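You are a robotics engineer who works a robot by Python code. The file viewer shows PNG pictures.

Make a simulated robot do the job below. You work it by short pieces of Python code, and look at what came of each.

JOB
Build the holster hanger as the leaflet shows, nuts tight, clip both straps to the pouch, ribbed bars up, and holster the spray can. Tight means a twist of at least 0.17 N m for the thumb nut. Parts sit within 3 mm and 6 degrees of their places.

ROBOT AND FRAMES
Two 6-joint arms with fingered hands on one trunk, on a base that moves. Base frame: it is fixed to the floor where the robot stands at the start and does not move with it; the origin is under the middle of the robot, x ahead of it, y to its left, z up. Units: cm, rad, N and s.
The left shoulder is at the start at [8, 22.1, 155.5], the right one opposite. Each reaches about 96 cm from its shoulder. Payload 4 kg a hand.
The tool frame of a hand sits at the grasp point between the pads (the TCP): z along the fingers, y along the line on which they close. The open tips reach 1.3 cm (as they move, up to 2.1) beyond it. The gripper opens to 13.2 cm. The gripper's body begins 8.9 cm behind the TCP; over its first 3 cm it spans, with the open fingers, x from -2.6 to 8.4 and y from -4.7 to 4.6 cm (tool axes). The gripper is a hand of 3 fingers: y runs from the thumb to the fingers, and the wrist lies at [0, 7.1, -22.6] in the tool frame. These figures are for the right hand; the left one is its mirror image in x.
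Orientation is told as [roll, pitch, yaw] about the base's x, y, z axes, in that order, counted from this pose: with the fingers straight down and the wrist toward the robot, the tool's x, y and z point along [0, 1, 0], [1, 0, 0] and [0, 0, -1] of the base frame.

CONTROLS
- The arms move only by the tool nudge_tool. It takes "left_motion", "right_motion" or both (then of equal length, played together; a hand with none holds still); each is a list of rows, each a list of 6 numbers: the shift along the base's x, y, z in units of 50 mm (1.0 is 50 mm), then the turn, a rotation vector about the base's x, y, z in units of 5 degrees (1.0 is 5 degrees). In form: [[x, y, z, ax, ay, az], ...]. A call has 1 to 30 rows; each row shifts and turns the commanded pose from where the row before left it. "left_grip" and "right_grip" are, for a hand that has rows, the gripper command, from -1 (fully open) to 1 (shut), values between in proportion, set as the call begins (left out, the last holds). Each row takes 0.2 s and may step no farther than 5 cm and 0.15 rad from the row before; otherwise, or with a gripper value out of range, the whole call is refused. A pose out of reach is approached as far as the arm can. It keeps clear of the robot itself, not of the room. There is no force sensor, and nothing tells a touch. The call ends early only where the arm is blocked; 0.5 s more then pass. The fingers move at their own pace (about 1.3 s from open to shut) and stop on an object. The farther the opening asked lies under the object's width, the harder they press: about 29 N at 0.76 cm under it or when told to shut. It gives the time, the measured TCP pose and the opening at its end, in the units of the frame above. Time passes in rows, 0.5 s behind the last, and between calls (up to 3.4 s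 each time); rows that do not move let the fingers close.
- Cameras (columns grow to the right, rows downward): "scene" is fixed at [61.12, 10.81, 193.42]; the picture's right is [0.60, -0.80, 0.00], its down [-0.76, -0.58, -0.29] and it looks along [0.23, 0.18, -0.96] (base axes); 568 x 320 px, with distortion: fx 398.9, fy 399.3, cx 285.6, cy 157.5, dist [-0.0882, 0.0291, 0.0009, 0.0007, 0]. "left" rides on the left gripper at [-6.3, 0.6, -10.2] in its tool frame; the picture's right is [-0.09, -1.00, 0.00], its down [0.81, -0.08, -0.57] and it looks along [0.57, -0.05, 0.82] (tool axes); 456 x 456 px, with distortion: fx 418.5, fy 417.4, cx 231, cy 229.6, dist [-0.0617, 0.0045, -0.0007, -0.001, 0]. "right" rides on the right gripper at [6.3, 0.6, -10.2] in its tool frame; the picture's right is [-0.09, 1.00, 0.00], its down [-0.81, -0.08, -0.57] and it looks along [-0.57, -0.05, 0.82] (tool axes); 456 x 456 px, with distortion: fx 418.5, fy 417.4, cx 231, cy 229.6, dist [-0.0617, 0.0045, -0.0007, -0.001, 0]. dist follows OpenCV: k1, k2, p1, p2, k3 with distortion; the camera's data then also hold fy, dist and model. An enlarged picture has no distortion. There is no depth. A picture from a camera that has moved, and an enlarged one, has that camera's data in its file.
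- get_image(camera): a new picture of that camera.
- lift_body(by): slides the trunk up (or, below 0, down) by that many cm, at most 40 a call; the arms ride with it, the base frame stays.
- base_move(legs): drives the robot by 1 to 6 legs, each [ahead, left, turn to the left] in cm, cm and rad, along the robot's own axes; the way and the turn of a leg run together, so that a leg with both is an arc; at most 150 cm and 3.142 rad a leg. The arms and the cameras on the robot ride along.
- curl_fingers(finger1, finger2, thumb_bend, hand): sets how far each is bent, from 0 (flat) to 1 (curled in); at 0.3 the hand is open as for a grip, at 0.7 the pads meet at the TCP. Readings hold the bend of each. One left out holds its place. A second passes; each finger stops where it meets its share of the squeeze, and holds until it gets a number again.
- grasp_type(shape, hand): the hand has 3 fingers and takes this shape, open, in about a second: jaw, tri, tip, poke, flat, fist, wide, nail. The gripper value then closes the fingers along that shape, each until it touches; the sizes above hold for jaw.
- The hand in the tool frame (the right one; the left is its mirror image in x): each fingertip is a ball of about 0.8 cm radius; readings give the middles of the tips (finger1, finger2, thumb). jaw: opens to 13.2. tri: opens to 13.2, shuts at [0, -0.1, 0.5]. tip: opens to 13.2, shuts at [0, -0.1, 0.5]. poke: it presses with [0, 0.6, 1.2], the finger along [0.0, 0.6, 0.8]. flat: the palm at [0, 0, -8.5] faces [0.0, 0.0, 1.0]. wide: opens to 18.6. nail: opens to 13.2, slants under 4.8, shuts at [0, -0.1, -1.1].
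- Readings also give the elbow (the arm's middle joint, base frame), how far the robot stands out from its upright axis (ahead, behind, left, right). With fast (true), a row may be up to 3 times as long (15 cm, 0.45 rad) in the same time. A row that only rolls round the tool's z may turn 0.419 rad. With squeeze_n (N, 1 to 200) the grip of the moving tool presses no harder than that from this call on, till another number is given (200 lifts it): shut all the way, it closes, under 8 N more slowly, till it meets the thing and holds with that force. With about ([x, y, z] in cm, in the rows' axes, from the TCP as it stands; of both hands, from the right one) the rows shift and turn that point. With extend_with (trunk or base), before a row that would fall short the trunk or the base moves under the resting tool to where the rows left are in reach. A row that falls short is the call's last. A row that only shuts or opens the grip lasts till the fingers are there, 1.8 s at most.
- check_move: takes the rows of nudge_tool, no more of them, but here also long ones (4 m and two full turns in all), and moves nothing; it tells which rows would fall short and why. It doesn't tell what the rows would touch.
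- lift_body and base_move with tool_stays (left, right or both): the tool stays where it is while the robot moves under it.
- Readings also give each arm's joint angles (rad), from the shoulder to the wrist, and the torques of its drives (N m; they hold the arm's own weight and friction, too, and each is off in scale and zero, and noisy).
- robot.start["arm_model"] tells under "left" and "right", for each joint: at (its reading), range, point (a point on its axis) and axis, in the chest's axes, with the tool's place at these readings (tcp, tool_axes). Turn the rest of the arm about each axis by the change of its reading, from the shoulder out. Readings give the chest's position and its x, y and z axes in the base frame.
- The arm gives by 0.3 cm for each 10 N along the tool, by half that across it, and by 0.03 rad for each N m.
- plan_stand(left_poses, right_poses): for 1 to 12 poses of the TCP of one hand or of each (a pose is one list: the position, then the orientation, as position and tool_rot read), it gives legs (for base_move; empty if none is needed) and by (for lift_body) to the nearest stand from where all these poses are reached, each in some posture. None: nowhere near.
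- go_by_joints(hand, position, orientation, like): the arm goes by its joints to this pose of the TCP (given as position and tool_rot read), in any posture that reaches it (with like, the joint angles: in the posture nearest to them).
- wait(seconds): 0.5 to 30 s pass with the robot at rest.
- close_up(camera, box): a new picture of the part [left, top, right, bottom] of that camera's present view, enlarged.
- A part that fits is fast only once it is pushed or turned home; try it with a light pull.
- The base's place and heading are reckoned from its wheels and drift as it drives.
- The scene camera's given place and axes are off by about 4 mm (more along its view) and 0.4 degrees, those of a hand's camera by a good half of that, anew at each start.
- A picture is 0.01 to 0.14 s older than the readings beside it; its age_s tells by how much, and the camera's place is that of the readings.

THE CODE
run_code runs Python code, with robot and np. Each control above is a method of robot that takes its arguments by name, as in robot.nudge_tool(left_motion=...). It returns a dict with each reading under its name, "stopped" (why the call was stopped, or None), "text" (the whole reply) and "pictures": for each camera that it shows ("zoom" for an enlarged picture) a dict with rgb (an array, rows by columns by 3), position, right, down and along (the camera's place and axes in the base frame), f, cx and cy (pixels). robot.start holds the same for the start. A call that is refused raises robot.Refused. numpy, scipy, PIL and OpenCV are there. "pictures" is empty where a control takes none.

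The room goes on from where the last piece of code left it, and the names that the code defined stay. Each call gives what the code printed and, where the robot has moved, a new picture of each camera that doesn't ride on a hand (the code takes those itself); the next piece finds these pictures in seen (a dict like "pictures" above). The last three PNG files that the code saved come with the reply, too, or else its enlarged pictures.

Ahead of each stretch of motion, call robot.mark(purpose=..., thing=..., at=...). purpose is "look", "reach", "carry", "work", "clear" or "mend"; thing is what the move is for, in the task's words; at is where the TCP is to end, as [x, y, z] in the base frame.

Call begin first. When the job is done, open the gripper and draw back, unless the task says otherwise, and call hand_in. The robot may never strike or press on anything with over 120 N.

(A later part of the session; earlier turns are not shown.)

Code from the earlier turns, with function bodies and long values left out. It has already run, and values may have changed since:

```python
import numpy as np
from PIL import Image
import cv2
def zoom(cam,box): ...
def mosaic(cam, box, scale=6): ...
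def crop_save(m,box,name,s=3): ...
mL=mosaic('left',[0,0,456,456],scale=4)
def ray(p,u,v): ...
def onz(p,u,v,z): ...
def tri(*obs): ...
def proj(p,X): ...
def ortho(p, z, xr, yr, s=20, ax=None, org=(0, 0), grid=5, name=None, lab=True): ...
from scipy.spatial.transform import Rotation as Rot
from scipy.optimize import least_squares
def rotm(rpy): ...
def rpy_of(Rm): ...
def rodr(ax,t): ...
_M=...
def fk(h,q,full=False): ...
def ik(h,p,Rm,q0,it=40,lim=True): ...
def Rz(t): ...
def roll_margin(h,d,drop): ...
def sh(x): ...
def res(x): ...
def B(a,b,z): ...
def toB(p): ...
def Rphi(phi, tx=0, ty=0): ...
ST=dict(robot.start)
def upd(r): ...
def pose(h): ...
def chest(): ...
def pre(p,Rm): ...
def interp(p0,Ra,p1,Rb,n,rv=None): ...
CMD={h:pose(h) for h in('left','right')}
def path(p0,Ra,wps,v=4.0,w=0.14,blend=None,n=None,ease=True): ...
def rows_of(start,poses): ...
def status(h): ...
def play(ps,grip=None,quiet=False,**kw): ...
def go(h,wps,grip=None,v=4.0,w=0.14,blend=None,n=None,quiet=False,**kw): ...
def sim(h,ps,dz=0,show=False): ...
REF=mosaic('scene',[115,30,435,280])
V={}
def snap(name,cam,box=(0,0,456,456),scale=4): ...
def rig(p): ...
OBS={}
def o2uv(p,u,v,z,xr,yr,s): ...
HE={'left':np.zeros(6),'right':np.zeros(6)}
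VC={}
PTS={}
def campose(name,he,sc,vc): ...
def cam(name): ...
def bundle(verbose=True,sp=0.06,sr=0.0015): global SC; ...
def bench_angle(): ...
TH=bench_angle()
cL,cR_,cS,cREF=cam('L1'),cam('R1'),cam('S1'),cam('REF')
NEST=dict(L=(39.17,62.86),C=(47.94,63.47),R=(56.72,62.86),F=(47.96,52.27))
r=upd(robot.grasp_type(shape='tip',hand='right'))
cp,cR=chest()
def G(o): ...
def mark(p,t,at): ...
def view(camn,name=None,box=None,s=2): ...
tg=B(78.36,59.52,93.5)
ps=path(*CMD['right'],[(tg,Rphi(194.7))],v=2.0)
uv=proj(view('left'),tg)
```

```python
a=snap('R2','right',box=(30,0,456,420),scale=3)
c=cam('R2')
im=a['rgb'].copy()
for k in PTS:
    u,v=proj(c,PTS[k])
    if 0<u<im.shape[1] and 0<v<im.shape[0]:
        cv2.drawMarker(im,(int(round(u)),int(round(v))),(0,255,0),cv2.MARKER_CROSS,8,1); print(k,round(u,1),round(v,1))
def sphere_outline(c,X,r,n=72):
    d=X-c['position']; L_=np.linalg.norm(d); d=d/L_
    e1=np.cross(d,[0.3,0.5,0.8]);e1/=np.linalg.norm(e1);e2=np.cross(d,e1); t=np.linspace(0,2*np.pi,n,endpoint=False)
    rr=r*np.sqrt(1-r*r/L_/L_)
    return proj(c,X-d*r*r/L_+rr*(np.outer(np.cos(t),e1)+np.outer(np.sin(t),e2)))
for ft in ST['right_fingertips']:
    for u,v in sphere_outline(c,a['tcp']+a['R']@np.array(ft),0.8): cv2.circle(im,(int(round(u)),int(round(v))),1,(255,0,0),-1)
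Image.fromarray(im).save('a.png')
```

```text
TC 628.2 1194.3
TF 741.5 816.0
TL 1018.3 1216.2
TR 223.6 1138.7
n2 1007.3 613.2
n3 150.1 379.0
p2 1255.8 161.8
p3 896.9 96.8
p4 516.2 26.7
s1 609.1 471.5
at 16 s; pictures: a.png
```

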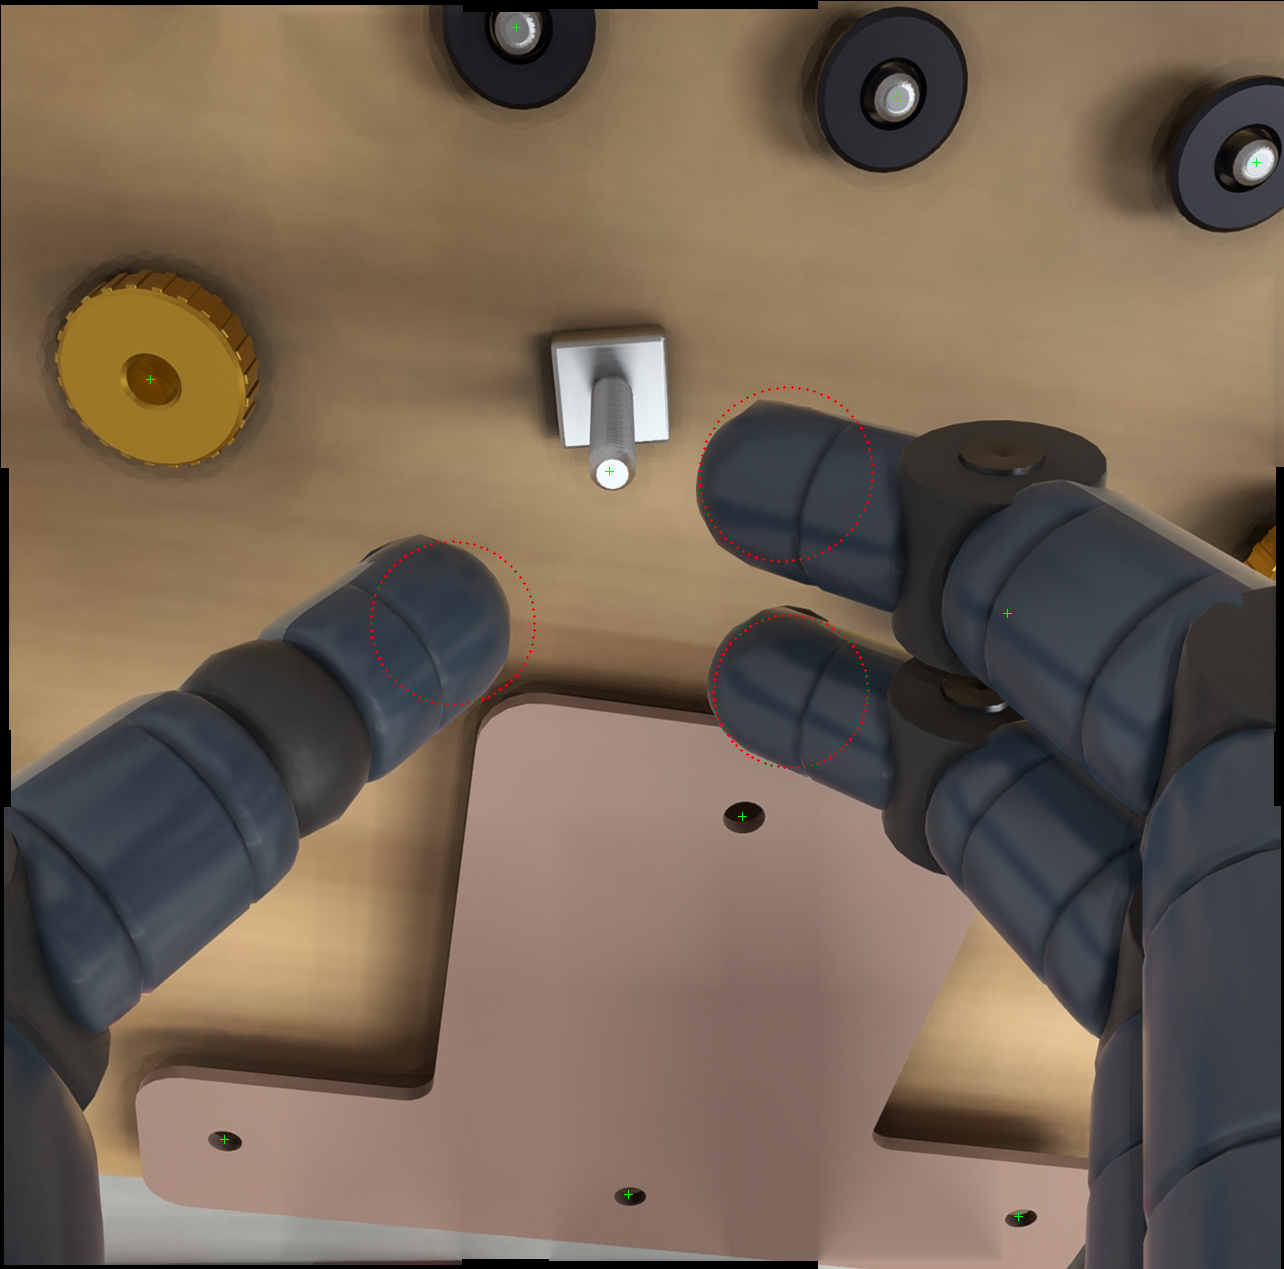

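```python
OBS['R2']=dict(TC=(630,1196),TF=(744,817),TL=(1020.5,1218),TR=(225,1140.5),n3=(151,381),p2=(1257,163),p3=(898.5,99),p4=(517,29),s1=(612,474))
bundle()
def toolcam(p,corr=True):
    h=p['cam']; Rt=p['R']; C=Rt.T@(p['position']-p['tcp']); Rc=Rt.T@rig(p)
    if corr: C=C+HE[h][:3]; Rc=Rot.from_rotvec(HE[h][3:]).as_matrix()@Rc
    q=dict(p); q.update(position=C,right=Rc[:,0],down=Rc[:,1],along=Rc[:,2]); return q
for nm in ('R1','R2','L1'):
    q=toolcam(V[nm],False); print(nm,q['position'],q['right'],q['down'],q['along'])
ims=[]
for nm,fts in (('R1',robot.start['right_fingertips']),('L1',robot.start['left_fingertips'])):
    q=toolcam(V[nm],False); im=V[nm]['rgb'].copy()
    for ft in fts:
        for u,v in sphere_outline(q,np.array(ft),0.8): cv2.circle(im,(int(round(u)),int(round(v))),1,(255,0,0),-1)
    ims+= [im[700:1050,:160],im[700:1050,-160:]]
Image.fromarray(cv2.resize(np.hstack(ims),None,fx=1.5,fy=1.5)).save('a.png')
```

```text
scene [-0.002  1.336 -0.065 -0.005  0.004  0.025] 
HE {'left': array([ 0.021,  0.022, -0.058, -0.001,  0.001, -0.001]), 'right': array([ 0.006,  0.016,  0.055,  0.001, -0.002,  0.001])}
L1 rms 0.62 [-0.    -0.002  0.006 -0.    -0.     0.   ] {}
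R1 rms 0.46 [-0.005  0.009  0.005  0.    -0.     0.   ] {}
S1 rms 0.50 None {}
REF rms 0.19 None {}
R2 rms 0.27 [ 0.006 -0.007 -0.01  -0.     0.    -0.   ] {}
R1 [  6.336   0.522 -10.145] [-0.092  0.996  0.   ] [-0.815 -0.075 -0.575] [-0.573 -0.053  0.818]
R2 [  6.225   0.48  -10.089] [-0.092  0.996  0.   ] [-0.815 -0.076 -0.575] [-0.573 -0.053  0.818]
L1 [ -6.242   0.693 -10.209] [-0.096 -0.995  0.002] [ 0.814 -0.079 -0.576] [ 0.573 -0.054  0.818]
at 16 s; pictures: a.png
```

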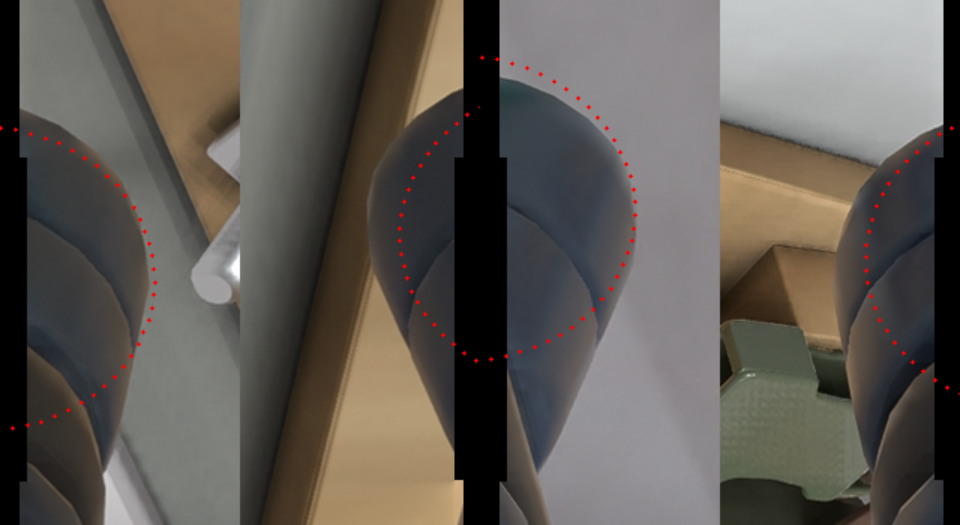

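```python
r=robot.get_image(camera='right'); print(r['text']); p=r['pictures']['right']; print(p['position'],V['R2']['position'])
CAMT={'right':np.array([6.3,0.6,-10.2]),'left':np.array([-6.3,0.6,-10.2])}
for nm in ('R1','R2','L1'):
    v=V[nm]; t_=v['position']-v['R']@CAMT[v['cam']]; print(nm,t_,v['tcp'],t_-v['cmd'][0])
for h,pp,st in (('left',mL,robot.start),):
    Rt=rotm(st[h+'_tool_rot']); print(Rt.T@(pp['position']-np.array(st[h+'_position'])),Rt.T@rig(pp))
Rt=rotm(robot.start['right_tool_rot']); print(Rt.T@(np.array([67.53,1.72,119.14])-np.array(robot.start['right_position'])))
r=robot.check_move(right_motion=[[0,0,0,0,0,0]]); print(r['text'],r.keys())
```

```text
taken
[ 95.2    8.11 103.78] [ 95.2    8.11 103.78]
R1 [ 92.112   9.081 101.825] [ 92.06   9.15 101.88] [ 0.052 -0.069 -0.055]
R2 [97.355 14.094 93.6  ] [97.22 14.05 93.71] [-0.008 -0.169  0.1  ]
L1 [ 43.387  36.297 104.069] [ 43.36  36.4  104.04] [ 0.027 -0.103  0.029]
[ -6.57    0.685 -10.264] [[-0.095  0.815  0.572]
 [-0.996 -0.077 -0.054]
 [-0.    -0.574  0.819]]
[  6.379   0.735 -10.184]
every row is in reach
right fingertips at the last pose, as now bent (base frame): [[95.3, 13.4, 93.2], [95.9, 15.7, 93.2], [98.7, 13.8, 93.4]] dict_keys(['stopped', 'text', 'every row is in reach', 'right fingertips at the last pose, as now bent (base frame)', 'pictures'])
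at 16 s; pictures: scene
```

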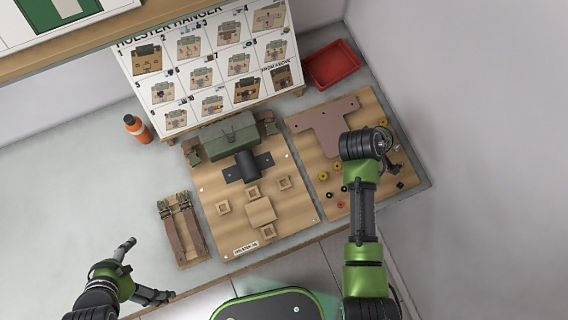

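```python
RCT={'right':Rot.from_matrix(np.array([[-0.093,0.996,0],[-0.814,-0.076,-0.575],[-0.573,-0.053,0.818]]).T).as_matrix(),
     'left':Rot.from_matrix(np.array([[-0.094,-0.996,0],[0.814,-0.077,-0.575],[0.573,-0.054,0.818]]).T).as_matrix()}
def tool_of(p,h):
    Rt=rig(p)@RCT[h].T; return np.array(p['position'])-Rt@CAMT[h],Rt
for nm,v in V.items():
    if v['cam']!='scene': v['tcp'],v['R']=tool_of(v,v['cam'])
def reg(name,m_,h):
    m_['cam']=h
    if h!='scene': m_['tcp'],m_['R']=tool_of(m_,h)
    V[name]=m_; return m_
def snap(name,h,box=(0,0,456,456),scale=4): return reg(name,mosaic(h,list(box),scale=scale),h)
def shot(name,h,box): return reg(name,zoom(h,box),h)
RAW={}
def sync(h,quiet=False):
    p=robot.get_image(camera=h)['pictures'][h]; t_,Rt=tool_of(p,h); RAW[h]=p
    e=t_-CMD[h][0]; er=Rot.from_matrix(Rt@CMD[h][1].T).as_rotvec(); CMD[h]=(t_,Rt); y=toB(Rt[:,1])
    if not quiet: print(h,'at',toB(t_),'phi %.1f'%np.degrees(np.arctan2(y[1],y[0])),'miss',toB(e),'rot',toB(er),'open',ST[h+'_opening'],'chest',ST['chest position'][2])
    return t_,Rt
def go(h,wps,grip=None,v=4.0,w=0.14,blend=None,n=None,quiet=False,chk=True,**kw):
    ps=path(*CMD[h],wps,v=v,w=w,blend=blend,n=n)
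    if chk and len(ps)>3 and not sim(h,ps): raise RuntimeError('model says out of reach')
    r=play({h:ps},None if grip is None else {h:grip},quiet=True,**kw); sync(h,quiet); return r
def grip(h,g,n=1,**kw):
    r=play({h:[CMD[h]]*n},{h:g},quiet=True,**kw); print('open',ST[h+'_opening'],'bend',ST[h+'_bend'],'tips',ST[h+'_fingertips']); return r
sync('right');sync('left')
Rg=Rphi(194.7); X=PTS['s1'].copy(); X[2]=89.0
tg=X-Rg@np.array([0.61,-0.03,0.42])
mark('reach','silver screw',tg)
go('right',[(tg+[0,0,2],Rg),(tg,Rg)],v=1.5)
def near(h,X,size=114,name=None,key='tmp',s=2):
    uv=proj(RAW[h],X); u=np.clip(uv[0],size/2,456-size/2); v=np.clip(uv[1],size/2,456-size/2)
    m_=shot(key,h,[u-size/2,v-size/2,u+size/2,v+size/2])
    if name: Image.fromarray(cv2.resize(m_['rgb'],None,fx=s,fy=s,interpolation=cv2.INTER_CUBIC)).save(name)
    return m_
near('right',X,170,'a.png',s=1.5);
```

```text
right at [78.436 59.367 93.599] phi -165.4 miss [ 0.076 -0.153  0.099] rot [ 0.003 -0.001 -0.002] open 2.32 chest 155.3
left at [ 20.352  52.589 104.248] phi -75.6 miss [-0.03  -0.227  0.208] rot [ 0.001 -0.001 -0.   ] open 13.2 chest 155.3
right at [78.141 60.196 89.34 ] phi -164.9 miss [ 0.004  0.112 -0.08 ] rot [-0.004  0.004  0.007] open 1.85 chest 155.3
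at 17 s; pictures: scene, a.png
```

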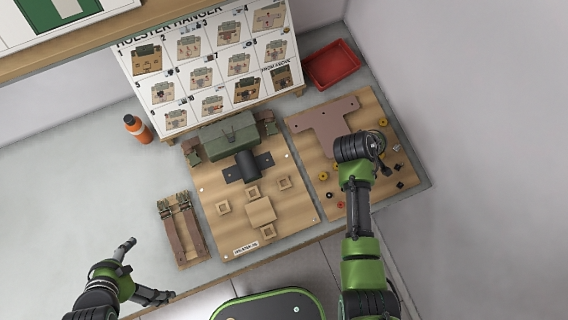

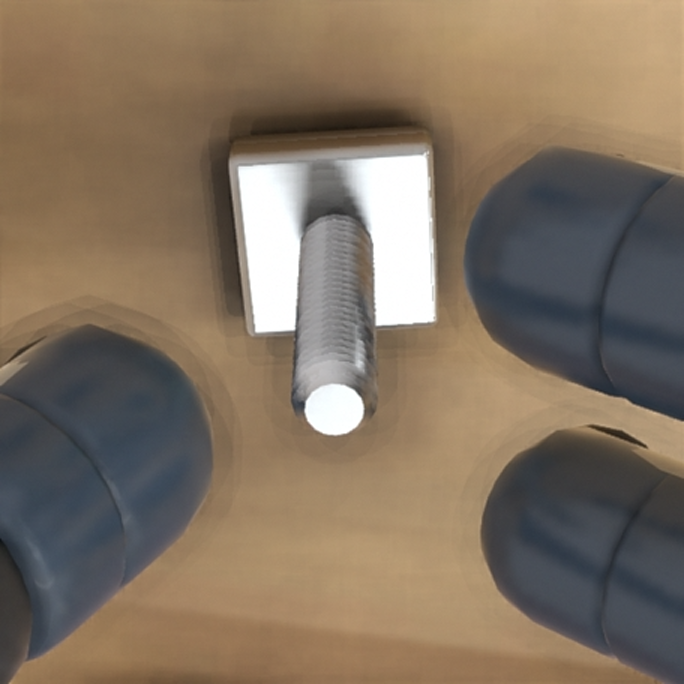

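```python
grip('right',1,squeeze_n=5); sync('right')
near('right',X,170,'a.png',s=1.5);
```

```text
open 0.01 bend [0.7, 0.72, 0.7] tips [[1.28, 0.66, 0.66], [-1.22, 0.31, 0.43], [0.0, -0.68, 0.46]]
right at [78.138 60.204 89.319] phi -164.9 miss [-0.003  0.008 -0.021] rot [-0. -0. -0.] open 0.01 chest 155.31
at 18 s; pictures: scene, a.png
```

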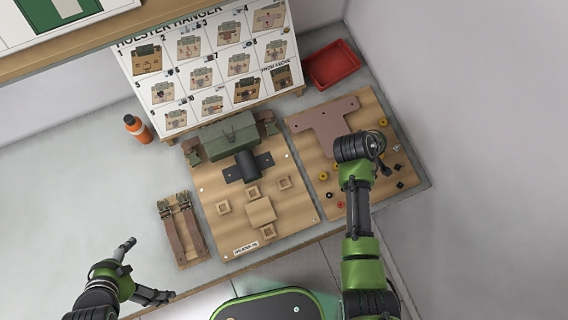

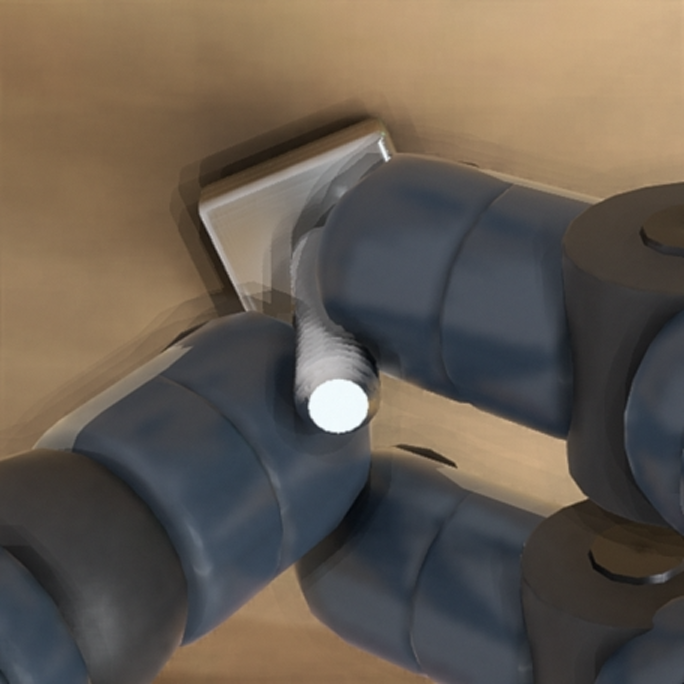

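```python
mark('carry','silver screw',B(*NEST['C'],90.2))
p,Rm=CMD['right']
go('right',[(p+[0,0,4.0],None)],v=1.2)
X=CMD['right'][0]+CMD['right'][1]@np.array([0.61,0,1.0])
near('right',X,150,'a.png',s=2,key='H1'); print(ST['right_fingertips'])
sync('left',True); near('left',X,76,'b.png',s=1.5,key='H1L');
```

```text
sim right rows 5 worst 0.00 margin 0.82 jump 0.04 q [ 0.222  0.166  0.     1.423 -0.576 -1.183 -2.129]
right at [77.929 60.012 93.385] phi -165.0 miss [-0.209 -0.193  0.066] rot [-0.001  0.    -0.002] open 0.01 chest 155.3
[[1.28, 0.66, 0.66], [-1.22, 0.31, 0.43], [0.0, -0.68, 0.46]]
at 20 s; pictures: scene, a.png, b.png
```

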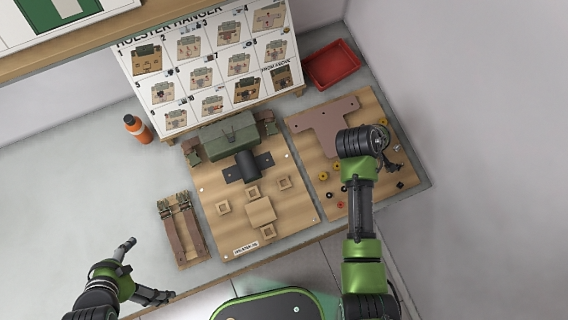

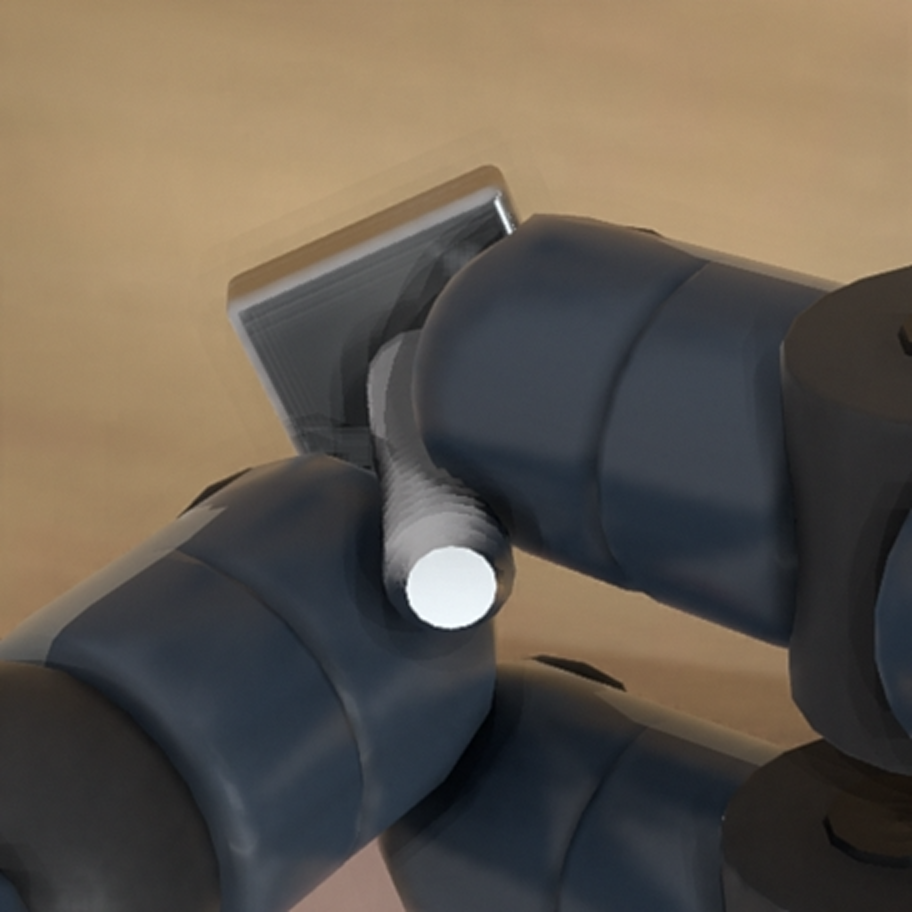

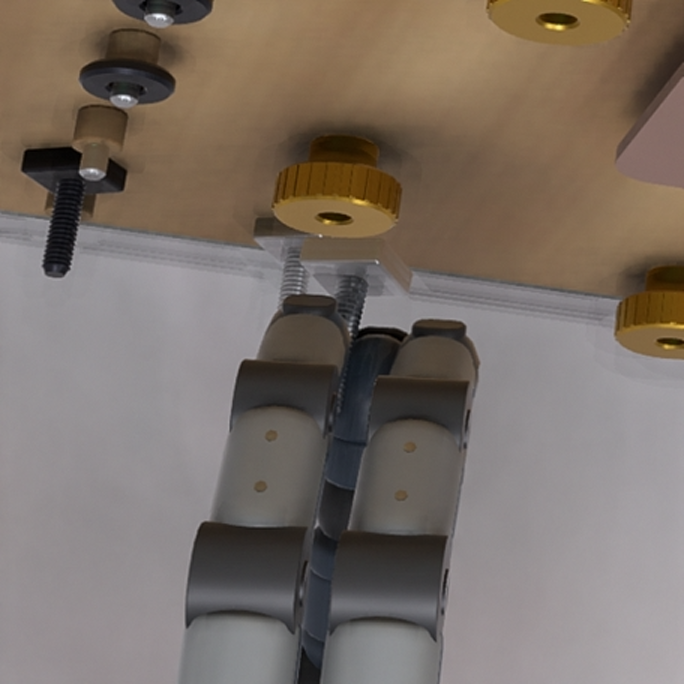

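```python
c=cam('R2')
cs=np.array([toB(onz(c,u,v,87.25)) for u,v in [(551.5,343),(666,338),(669,440.5),(565,446.5)]]); print(cs.mean(0),np.linalg.norm(cs-np.roll(cs,1,0),axis=1),toB(PTS['s1']))
HW=0.775
def tc(name): return toolcam(V[name])
def line_res(c,P,Q,uv):
    a_,b_=proj(c,P),proj(c,Q); d=(b_-a_)/np.linalg.norm(b_-a_); e=np.array(uv)-a_; return d[0]*e[1]-d[1]*e[0]
def fit_screw(name,s,Ls,tip,near_top,left_top,right_top,near_bot,ztip,yaw0=27,show='a.png'):
    """points in the enlarged picture (scale s). screw frame: z down from the tip, like the tool"""
    c=tc(name); f=lambda uv:(np.array(uv,float)+.5)/s-.5
    def model(x):
        Rm=Rot.from_rotvec([x[3],x[4],0]).as_matrix()@Rz(x[5]); return lambda q:x[:3]+np.array(q,float)@Rm.T,Rm
    def r_(x):
        T,_=model(x); out=list(proj(c,T([0,0,0]))-f(tip))
        out+=[line_res(c,T([HW,-HW,Ls]),T([HW,HW,Ls]),f(u)) for u in near_top]
        out+=[line_res(c,T([HW,-HW,Ls+.5]),T([HW,HW,Ls+.5]),f(u))*.5 for u in near_bot]
        out+=[line_res(c,T([HW,-HW,Ls]),T([-HW,-HW,Ls]),f(u)) for u in left_top]
        out+=[line_res(c,T([HW,HW,Ls]),T([-HW,HW,Ls]),f(u)) for u in right_top]
        return np.r_[out,(x[2]-ztip)/0.02]
    so=least_squares(r_,[0.6,0,ztip,0,0,-np.radians(yaw0)]); x=so.x; T,Rm=model(x)
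    print('tip',x[:3],'tilt deg',np.degrees(x[3:5]),'yaw',np.degrees(x[5]),'head bottom',T([0,0,Ls+.5]),'res',so.fun)
    return T([0,0,Ls+.5]),Rm
hb,Rs=fit_screw('H1',2,2.51,(451.5,587.5),[(260,298),(470,200)],[(240,333),(293,445)],[(506,200),(518,226)],[(250,269),(470,171)],-0.44)
def wire_screw(hb,Rs,Ls):
    T=lambda q:hb+(np.array(q,float)-[0,0,Ls+.5])@Rs.T
    sq=np.array([[1,1],[1,-1],[-1,-1],[-1,1],[1,1]])*HW
    return [T(np.c_[sq,np.full(5,Ls)]),T(np.c_[sq,np.full(5,Ls+.5)]),T([[0,0,0],[0,0,Ls]])]
def draw(c,wires,s=2,name=None,col=(255,0,0),im=None):
    if im is None: im=cv2.resize(c['rgb'],None,fx=s,fy=s,interpolation=cv2.INTER_CUBIC)
    for w_ in wires:
        uv=(proj(c,np.asarray(w_))+.5)*s-.5
        cv2.polylines(im,[np.round(uv*16).astype(np.int32)],False,col,1,cv2.LINE_AA,4)
    if name: Image.fromarray(im).save(name)
    return im
p,Rm=CMD['right']
i1=draw(tc('H1'),wire_screw(hb,Rs,2.51),s=1.4)
i2=draw(cam('H1L'),[p+w_@Rm.T for w_ in wire_screw(hb,Rs,2.51)],s=2.8)
Image.fromarray(np.hstack([i1,i2[440:440+i1.shape[0],350:950]])).save('a.png')
```

```text
[78.301 59.459 87.25 ] [1.536 1.578 1.508 1.509] [78.32  59.502 89.801]
tip [ 0.725  0.001 -0.441] tilt deg [ 4.087 -3.815] yaw -18.1628288551102 head bottom [ 0.525 -0.214  2.554] res [ 0.058 -0.098  0.692 -0.799 -0.144  0.247 -0.983  1.102  0.027 -0.218 -0.06 ]
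at 20 s; pictures: a.png
```

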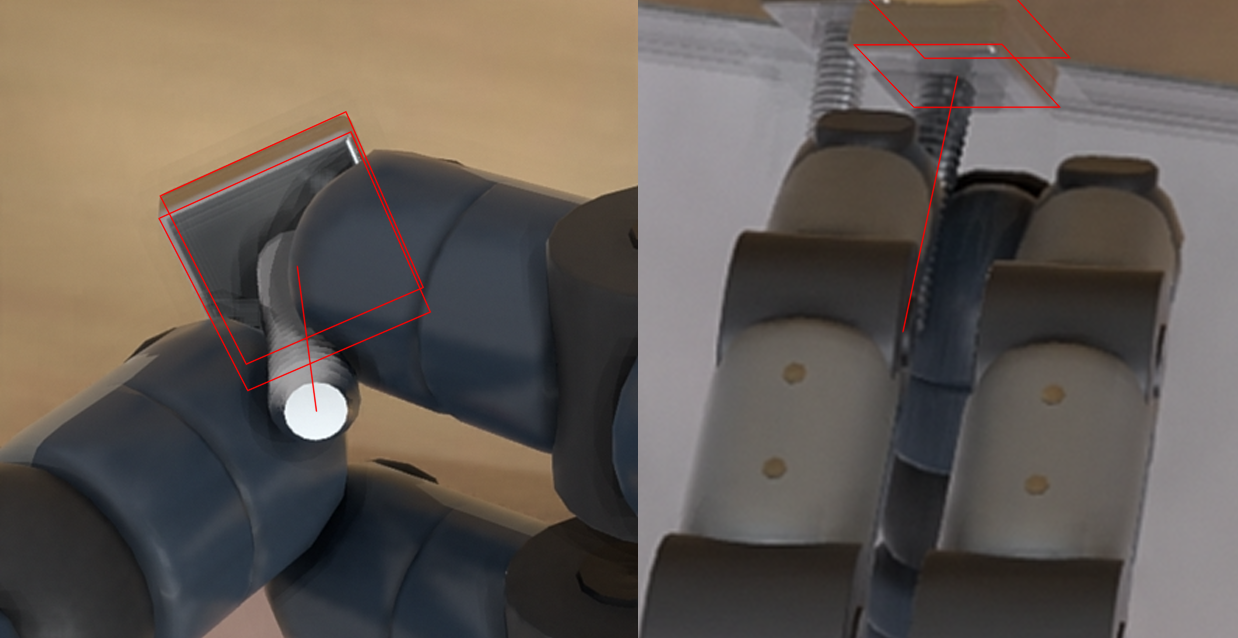

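```python
ZN=88.14
def wire_nest(k):
    sq=np.array([[1,1],[1,-1],[-1,-1],[-1,1],[1,1]],float)
    return [np.array([B(*(NEST[k]+q*w_),ZN) for q in sq]) for w_ in (1.7,0.95)]
Rp=Rphi(180)@Rs.T
tg=B(*NEST['F'],ZN+0.6)-Rp@hb
mark('carry','silver screw',tg-[0,0,1.1])
go('right',[(tg+[0,0,2.0],Rp),(tg,Rp,1.0)])
def look_nest(k,hb,Rs,Ls,key):
    p,Rm=CMD['right']; X=B(*NEST[k],ZN+0.6)
    near('right',X,170,key=key); near('left',X,76,key=key+'L')
    ims=[]
    for kk in (key,key+'L'):
        c=cam(kk); im=draw(c,wire_nest(k),s=1.5,col=(0,255,0)); ims.append(draw(c,[p+w_@Rm.T for w_ in wire_screw(hb,Rs,Ls)],s=1.5,im=im))
    Image.fromarray(np.hstack(ims)).save('a.png'); print('head bottom',toB(p+Rm@hb),'nest',NEST[k])
look_nest('F',hb,Rs,2.51,'H2')
```

```text
sim right rows 12 worst 0.00 margin 0.03 jump 0.13 q [-0.452  0.047  0.     1.52  -0.516 -1.947 -1.108]
right at [48.181 53.168 91.32 ] phi 161.7 miss [0.035 0.228 0.057] rot [-0.001 -0.004 -0.001] open 0.01 chest 155.27
head bottom [48.004 52.497 88.797] nest (47.96, 52.27)
at 23 s; pictures: scene, a.png
```

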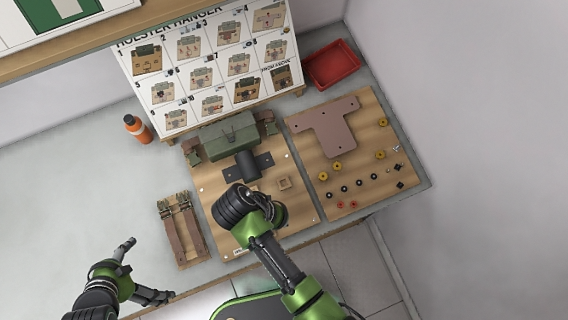

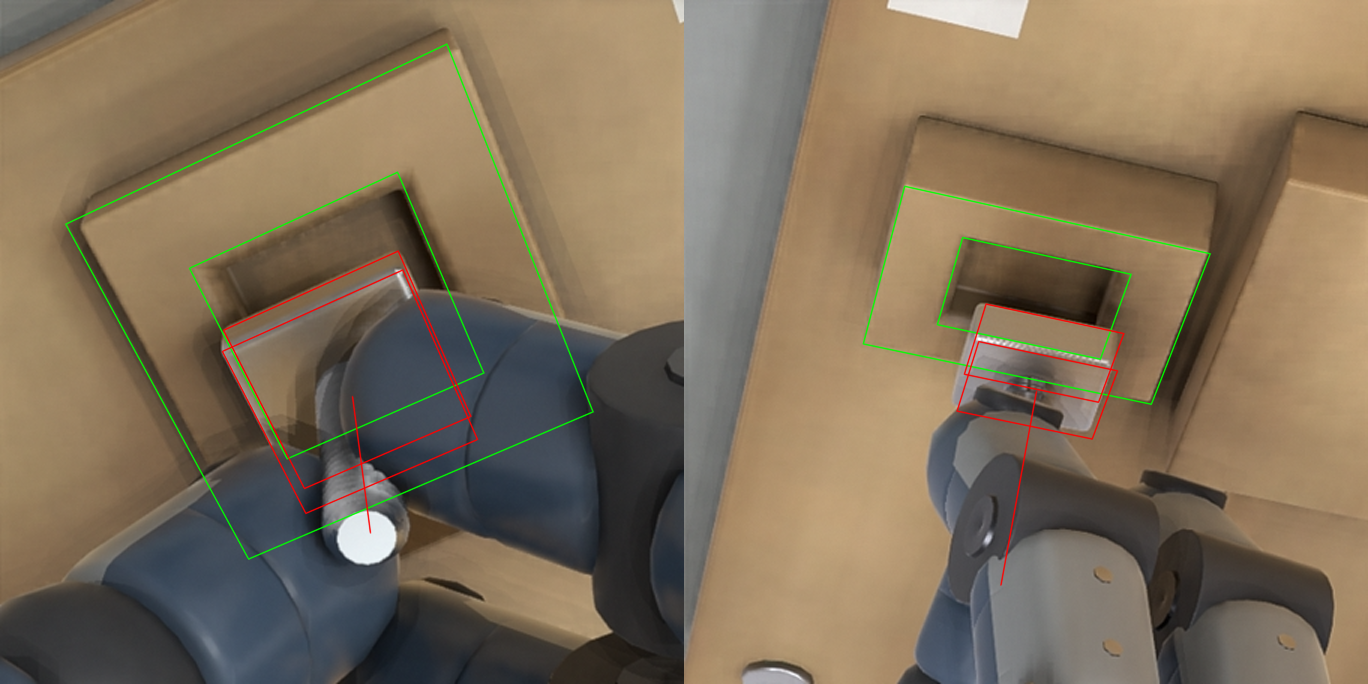

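```python
def S(uv,s,du=0): return ((uv[0]-du+.5)/s-.5,(uv[1]+.5)/s-.5)
for k in NEST:
    for nm,q in (('mm',(-1,-1)),('pm',(1,-1)),('pp',(1,1)),('mp',(-1,1))):
        X=B(*(np.array(NEST[k])+1.7*np.array(q)),ZN); PTS[k+nm]=X
        OBS['REF'][k+nm]=tuple(proj(cam('REF'),X)); OBS['L1'][k+nm]=tuple(proj(cam('L1'),X))
OBS['H2']={'Fpm':S((80,226),1.5),'Fmm':S((449,46),1.5)}
def dB(a,b,z): return B(a,b,z)
p,Rm=CMD['right']
go('right',[(p+dB(-0.16,-0.18,-0.5),None)],n=2)
look_nest('F',hb,Rs,2.51,'H3')
```

```text
right at [48.053 52.951 90.688] phi 161.6 miss [ 0.032 -0.036 -0.132] rot [-0.003 -0.002 -0.001] open 0.01 chest 155.27
head bottom [47.879 52.274 88.166] nest (47.96, 52.27)
at 24 s; pictures: scene, a.png
```

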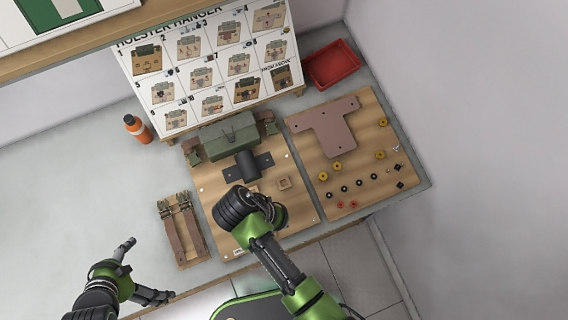

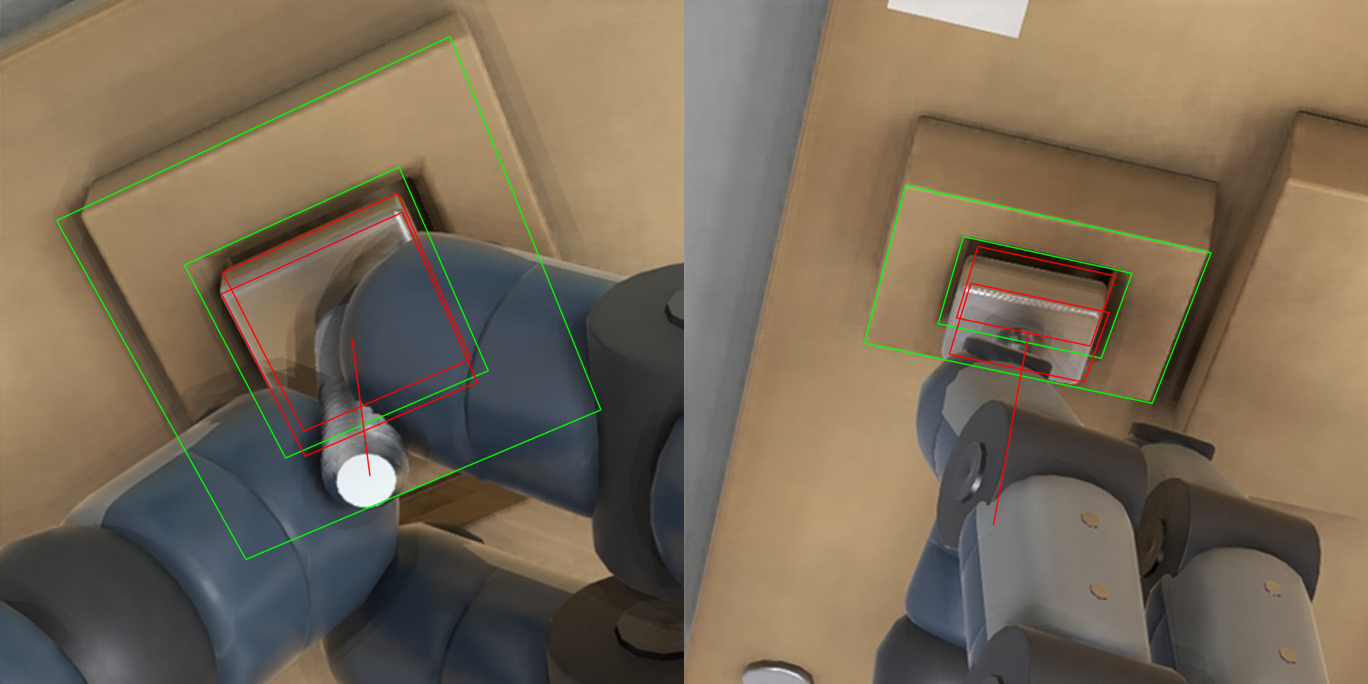

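```python
OBS['H3']={'Fpm':S((81,213),1.5),'Fmm':S((463,31),1.5)}
p,Rm=CMD['right']
go('right',[(p+dB(-0.02,0.02,-0.52),None)],n=2)
look_nest('F',hb,Rs,2.51,'H4')
```

```text
right at [48.126 52.895 90.212] phi 161.6 miss [ 0.093 -0.076  0.044] rot [ 0.001  0.001 -0.   ] open 0.01 chest 155.27
head bottom [47.95  52.221 87.69 ] nest (47.96, 52.27)
at 25 s; pictures: scene, a.png
```

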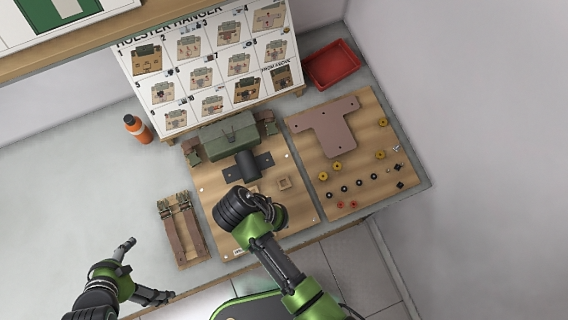

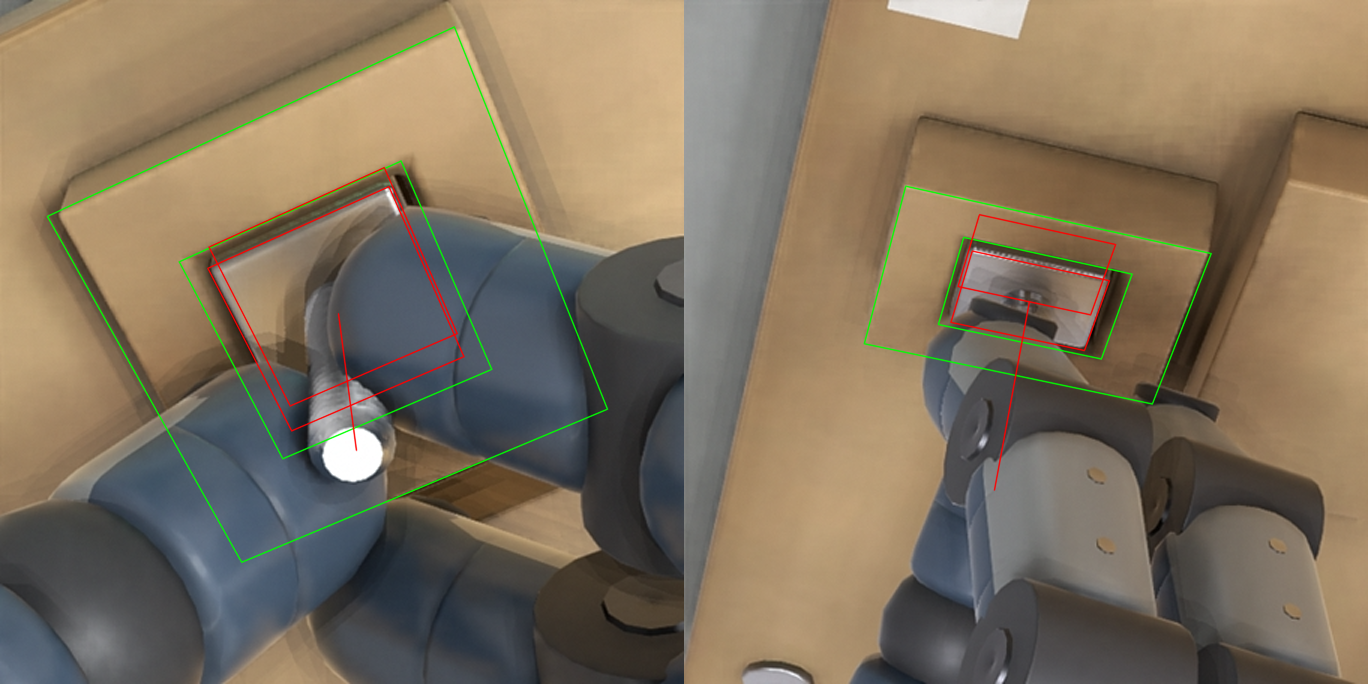

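```python
OBS['H4']={'Fpm':S((59,212),1.5),'Fmm':S((463,25),1.5)}
bundle(sp=0.08)
TH=bench_angle()
for k in NEST: NEST[k]=tuple(np.round(toB(np.mean([PTS[k+q] for q in('mm','pm','pp','mp')],0))[:2],3))
ZN=float(np.mean([PTS[k+q][2] for k in NEST for q in('mm','pm','pp','mp')])); print(NEST,ZN,np.degrees(TH))
CMD['right']=(CMD['right'][0]+dB(-0.05,0.03,0.02),CMD['right'][1])
def sync(h,quiet=False,K=0.2):
    p=robot.get_image(camera=h)['pictures'][h]; t_,Rt=tool_of(p,h); RAW[h]=p
    t2,R2=pose(h); e=(t_+t2)/2-CMD[h][0]
    er=(Rot.from_matrix(Rt@CMD[h][1].T).as_rotvec()+Rot.from_matrix(R2@CMD[h][1].T).as_rotvec())/2
    CMD[h]=(CMD[h][0]+K*e,Rot.from_rotvec(K*er).as_matrix()@CMD[h][1]); EST[h]=(CMD[h][0],Rot.from_rotvec((1-K)*er*0.8).as_matrix()@CMD[h][1]); y=toB(Rt[:,1])
    if not quiet: print(h,'at',toB(CMD[h][0]),'phi %.1f'%np.degrees(np.arctan2(y[1],y[0])),'miss',toB(e),'(cam-tcp',toB(t_-t2),') rot',toB(er),'open',ST[h+'_opening'],'chest',ST['chest position'][2])
EST={h:CMD[h] for h in CMD}
def reg(name,m_,h):
    m_['cam']=h
    if h!='scene':
        m_['raw']=tool_of(m_,h); t_,Rt=EST[h]; Rc=Rt@RCT[h]
        m_.update(tcp=t_,R=Rt,position=t_+Rt@CAMT[h],right=Rc[:,0],down=Rc[:,1],along=Rc[:,2])
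    V[name]=m_; VC.pop(name,None); return m_
vc=VC['L1']; EST['left']=CMD['left']=(V['L1']['tcp']+vc[:3],Rot.from_rotvec(vc[3:]).as_matrix()@V['L1']['R'])
def lean(Rm,d,ang): # lean the top of the hand towards bench direction d (deg) by ang (deg)
    u=B(np.cos(np.radians(d)),np.sin(np.radians(d)),0); return rodr(np.cross([0,0,1.],u),np.radians(ang))@Rm
Rg=lean(Rphi(160),205,18)
X=PTS['s2'].copy(); X[2]=89.05; tg=X-Rg@np.array([-0.61,-0.03,0.45])
print(toB(tg),[toB(tg+Rg@np.array(q))[0].round(2) for q in([0,-5.1,-4.4],[-1.1,-4.6,-4.4],[-2.8,-4.7,-8.9],[-2.8,-4.7,-13.8],[0,-3.6,-1.2])])
p,Rm=CMD['right']
ps=path(p,Rm,[(p+[0,0,3.5],None),(tg+dB(-1,0,4),Rg),(tg,Rg)]); sim('right',ps)
Rp=lean(Rphi(155),200,18); sim('right',ps+path(tg,Rg,[(B(*NEST['C'],90.3),Rp)]));
```

```text
scene [-0.138  1.383  0.085 -0.005  0.003  0.025] 
HE {'left': array([-0.048, -0.016, -0.051, -0.001,  0.001, -0.001]), 'right': array([-0.004, -0.055,  0.033,  0.002, -0.002,  0.001])}
L1 rms 0.49 [-0.009  0.005  0.005 -0.    -0.     0.   ] {}
R1 rms 0.46 [-0.017  0.022 -0.013  0.    -0.     0.   ] {}
S1 rms 0.50 None {}
REF rms 0.21 None {}
R2 rms 0.26 [ 0.01  -0.007 -0.049 -0.     0.    -0.   ] {}
H2 rms 1.09 [-0.042 -0.007  0.048  0.     0.    -0.001] {}
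H3 rms 0.62 [ 0.045 -0.039  0.084 -0.    -0.    -0.   ] {}
H4 rms 1.14 [ 0.014  0.024 -0.075  0.    -0.     0.001] {}
{'L': (np.float64(39.159), np.float64(62.911)), 'C': (np.float64(47.948), np.float64(63.521)), 'R': (np.float64(56.747), np.float64(62.908)), 'F': (np.float64(47.963), np.float64(52.297))} 88.06898495388805 -28.878985386140716
[89.73  59.443 89.338] [np.float64(93.13), np.float64(93.02), np.float64(92.38), np.float64(91.0), np.float64(92.66)]
sim right rows 14 worst 0.00 margin 0.02 jump 0.13 q [ 0.329  0.302  0.     1.038 -0.981 -1.156 -1.313]
sim right rows 26 worst 0.00 margin 0.02 jump 0.13 q [-0.565  0.388  0.     0.938 -0.76  -1.899 -0.703]
at 25 s; pictures: none, as the robot has not moved
```

```python
mark('clear','silver screw',p+[0,0,3.5])
grip('right',G(2.0))
mark('reach','second silver screw',tg)
go('right',[(p+[0,0,3.5],None,2.5),(tg+dB(-1,0,4.5),Rg),(tg+[0,0,2.2],Rg,2)])
def wire_tips(h,r=0.75):
    c_=[]; t=np.linspace(0,2*np.pi,25)
    return c_
def circ(X,r,n=49,Rm=None):
    t=np.linspace(0,2*np.pi,n); q=np.c_[r*np.cos(t),r*np.sin(t),0*t]
    return np.asarray(X)+(q if Rm is None else q@Rm.T)
near('right',X,228,key='H5')
i1=draw(cam('H5'),[circ(PTS['s2'],0.21),circ(PTS['n3'],0.4),circ(PTS['p6'],0.15),circ(PTS['k1'],0.21)],s=1.5)
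near('left',B(*NEST['F'],89),76,key='tmp'); i2=draw(cam('tmp'),wire_nest('F'),s=1.5)
Image.fromarray(np.hstack([i1,i2])).save('a.png')
```

```text
open 1.88 bend [0.64, 0.64, 0.65] tips [[1.2, 1.77, 0.51], [-1.13, 1.82, 0.48], [-0.02, -1.92, 0.44]]
sim right rows 15 worst 0.01 margin 0.02 jump 0.08 q [ 0.329  0.279  0.     1.138 -0.954 -1.2   -1.381]
right at [89.755 59.462 91.552] phi 158.7 miss [0.123 0.098 0.071] (cam-tcp [-0.036  0.004  0.017] ) rot [ 0.001 -0.     0.002] open 1.93 chest 155.41
at 30 s; pictures: scene, a.png
```

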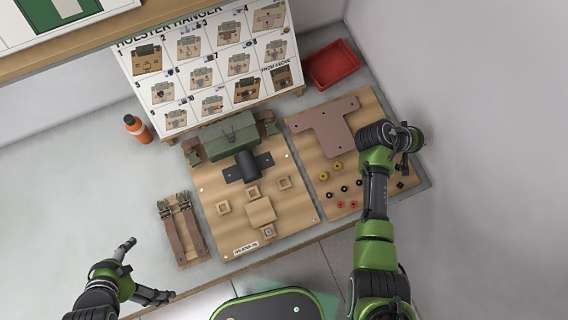

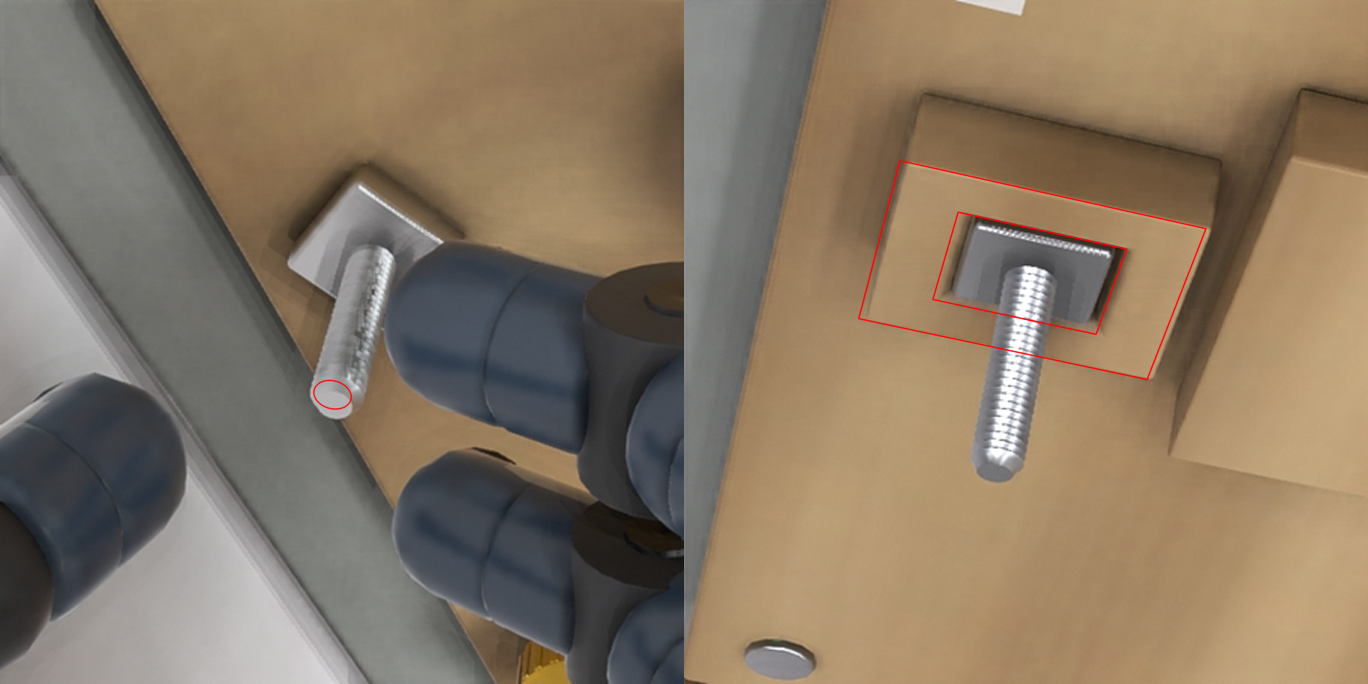

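```python
Xt=onz(cam('H5'),*S((335,404),1.5),PTS['s2'][2]); print(toB(Xt-PTS['s2']))
X=Xt.copy(); X[2]=89.05; tg=X-Rg@np.array([-0.61,-0.03,0.45])
go('right',[(tg,Rg)],v=1.2)
near('right',X,150,key='H6'); i1=draw(cam('H6'),[circ(Xt,0.21)],s=1.5)
Image.fromarray(i1).save('a.png')
```

```text
[0.028 0.139 0.   ]
right at [89.754 59.572 89.331] phi 158.8 miss [-0.021 -0.051 -0.035] (cam-tcp [ 0.087  0.044 -0.033] ) rot [ 0.001 -0.001  0.003] open 1.93 chest 155.41
at 31 s; pictures: scene, a.png
```

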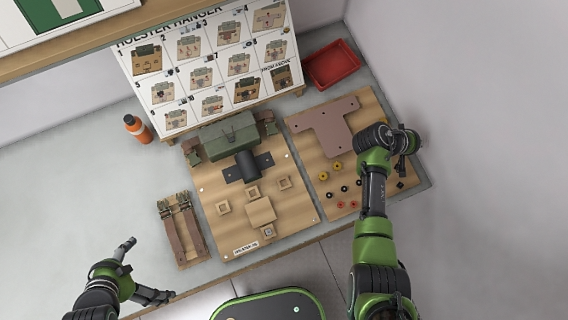

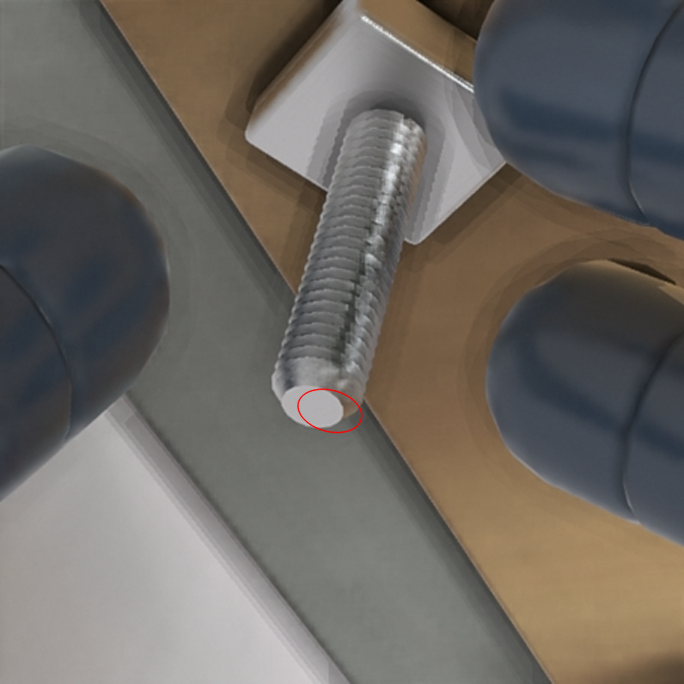

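```python
grip('right',1,squeeze_n=5)
p,Rm=CMD['right']; zt=(Rm.T@(Xt-p))[2]; print('tip in tool',Rm.T@(Xt-p))
mark('carry','second silver screw',B(*NEST['C'],90.2))
go('right',[(p+dB(-0.5,0,3.5),None)],v=1.2)
X=CMD['right'][0]+CMD['right'][1]@np.array([-0.1,0.2,1.0])
near('right',X,150,'a.png',s=2,key='H7');
```

```text
open 0.0 bend [0.71, 0.71, 0.71] tips [[1.2, 0.53, 0.46], [-1.15, 0.53, 0.45], [-0.08, -0.65, 0.24]]
tip in tool [-0.771 -0.181 -0.2  ]
right at [89.237 59.57  92.833] phi 158.8 miss [-0.089 -0.01   0.011] (cam-tcp [0.03  0.043 0.025] ) rot [0.    0.    0.002] open 0.0 chest 155.41
at 34 s; pictures: scene, a.png
```

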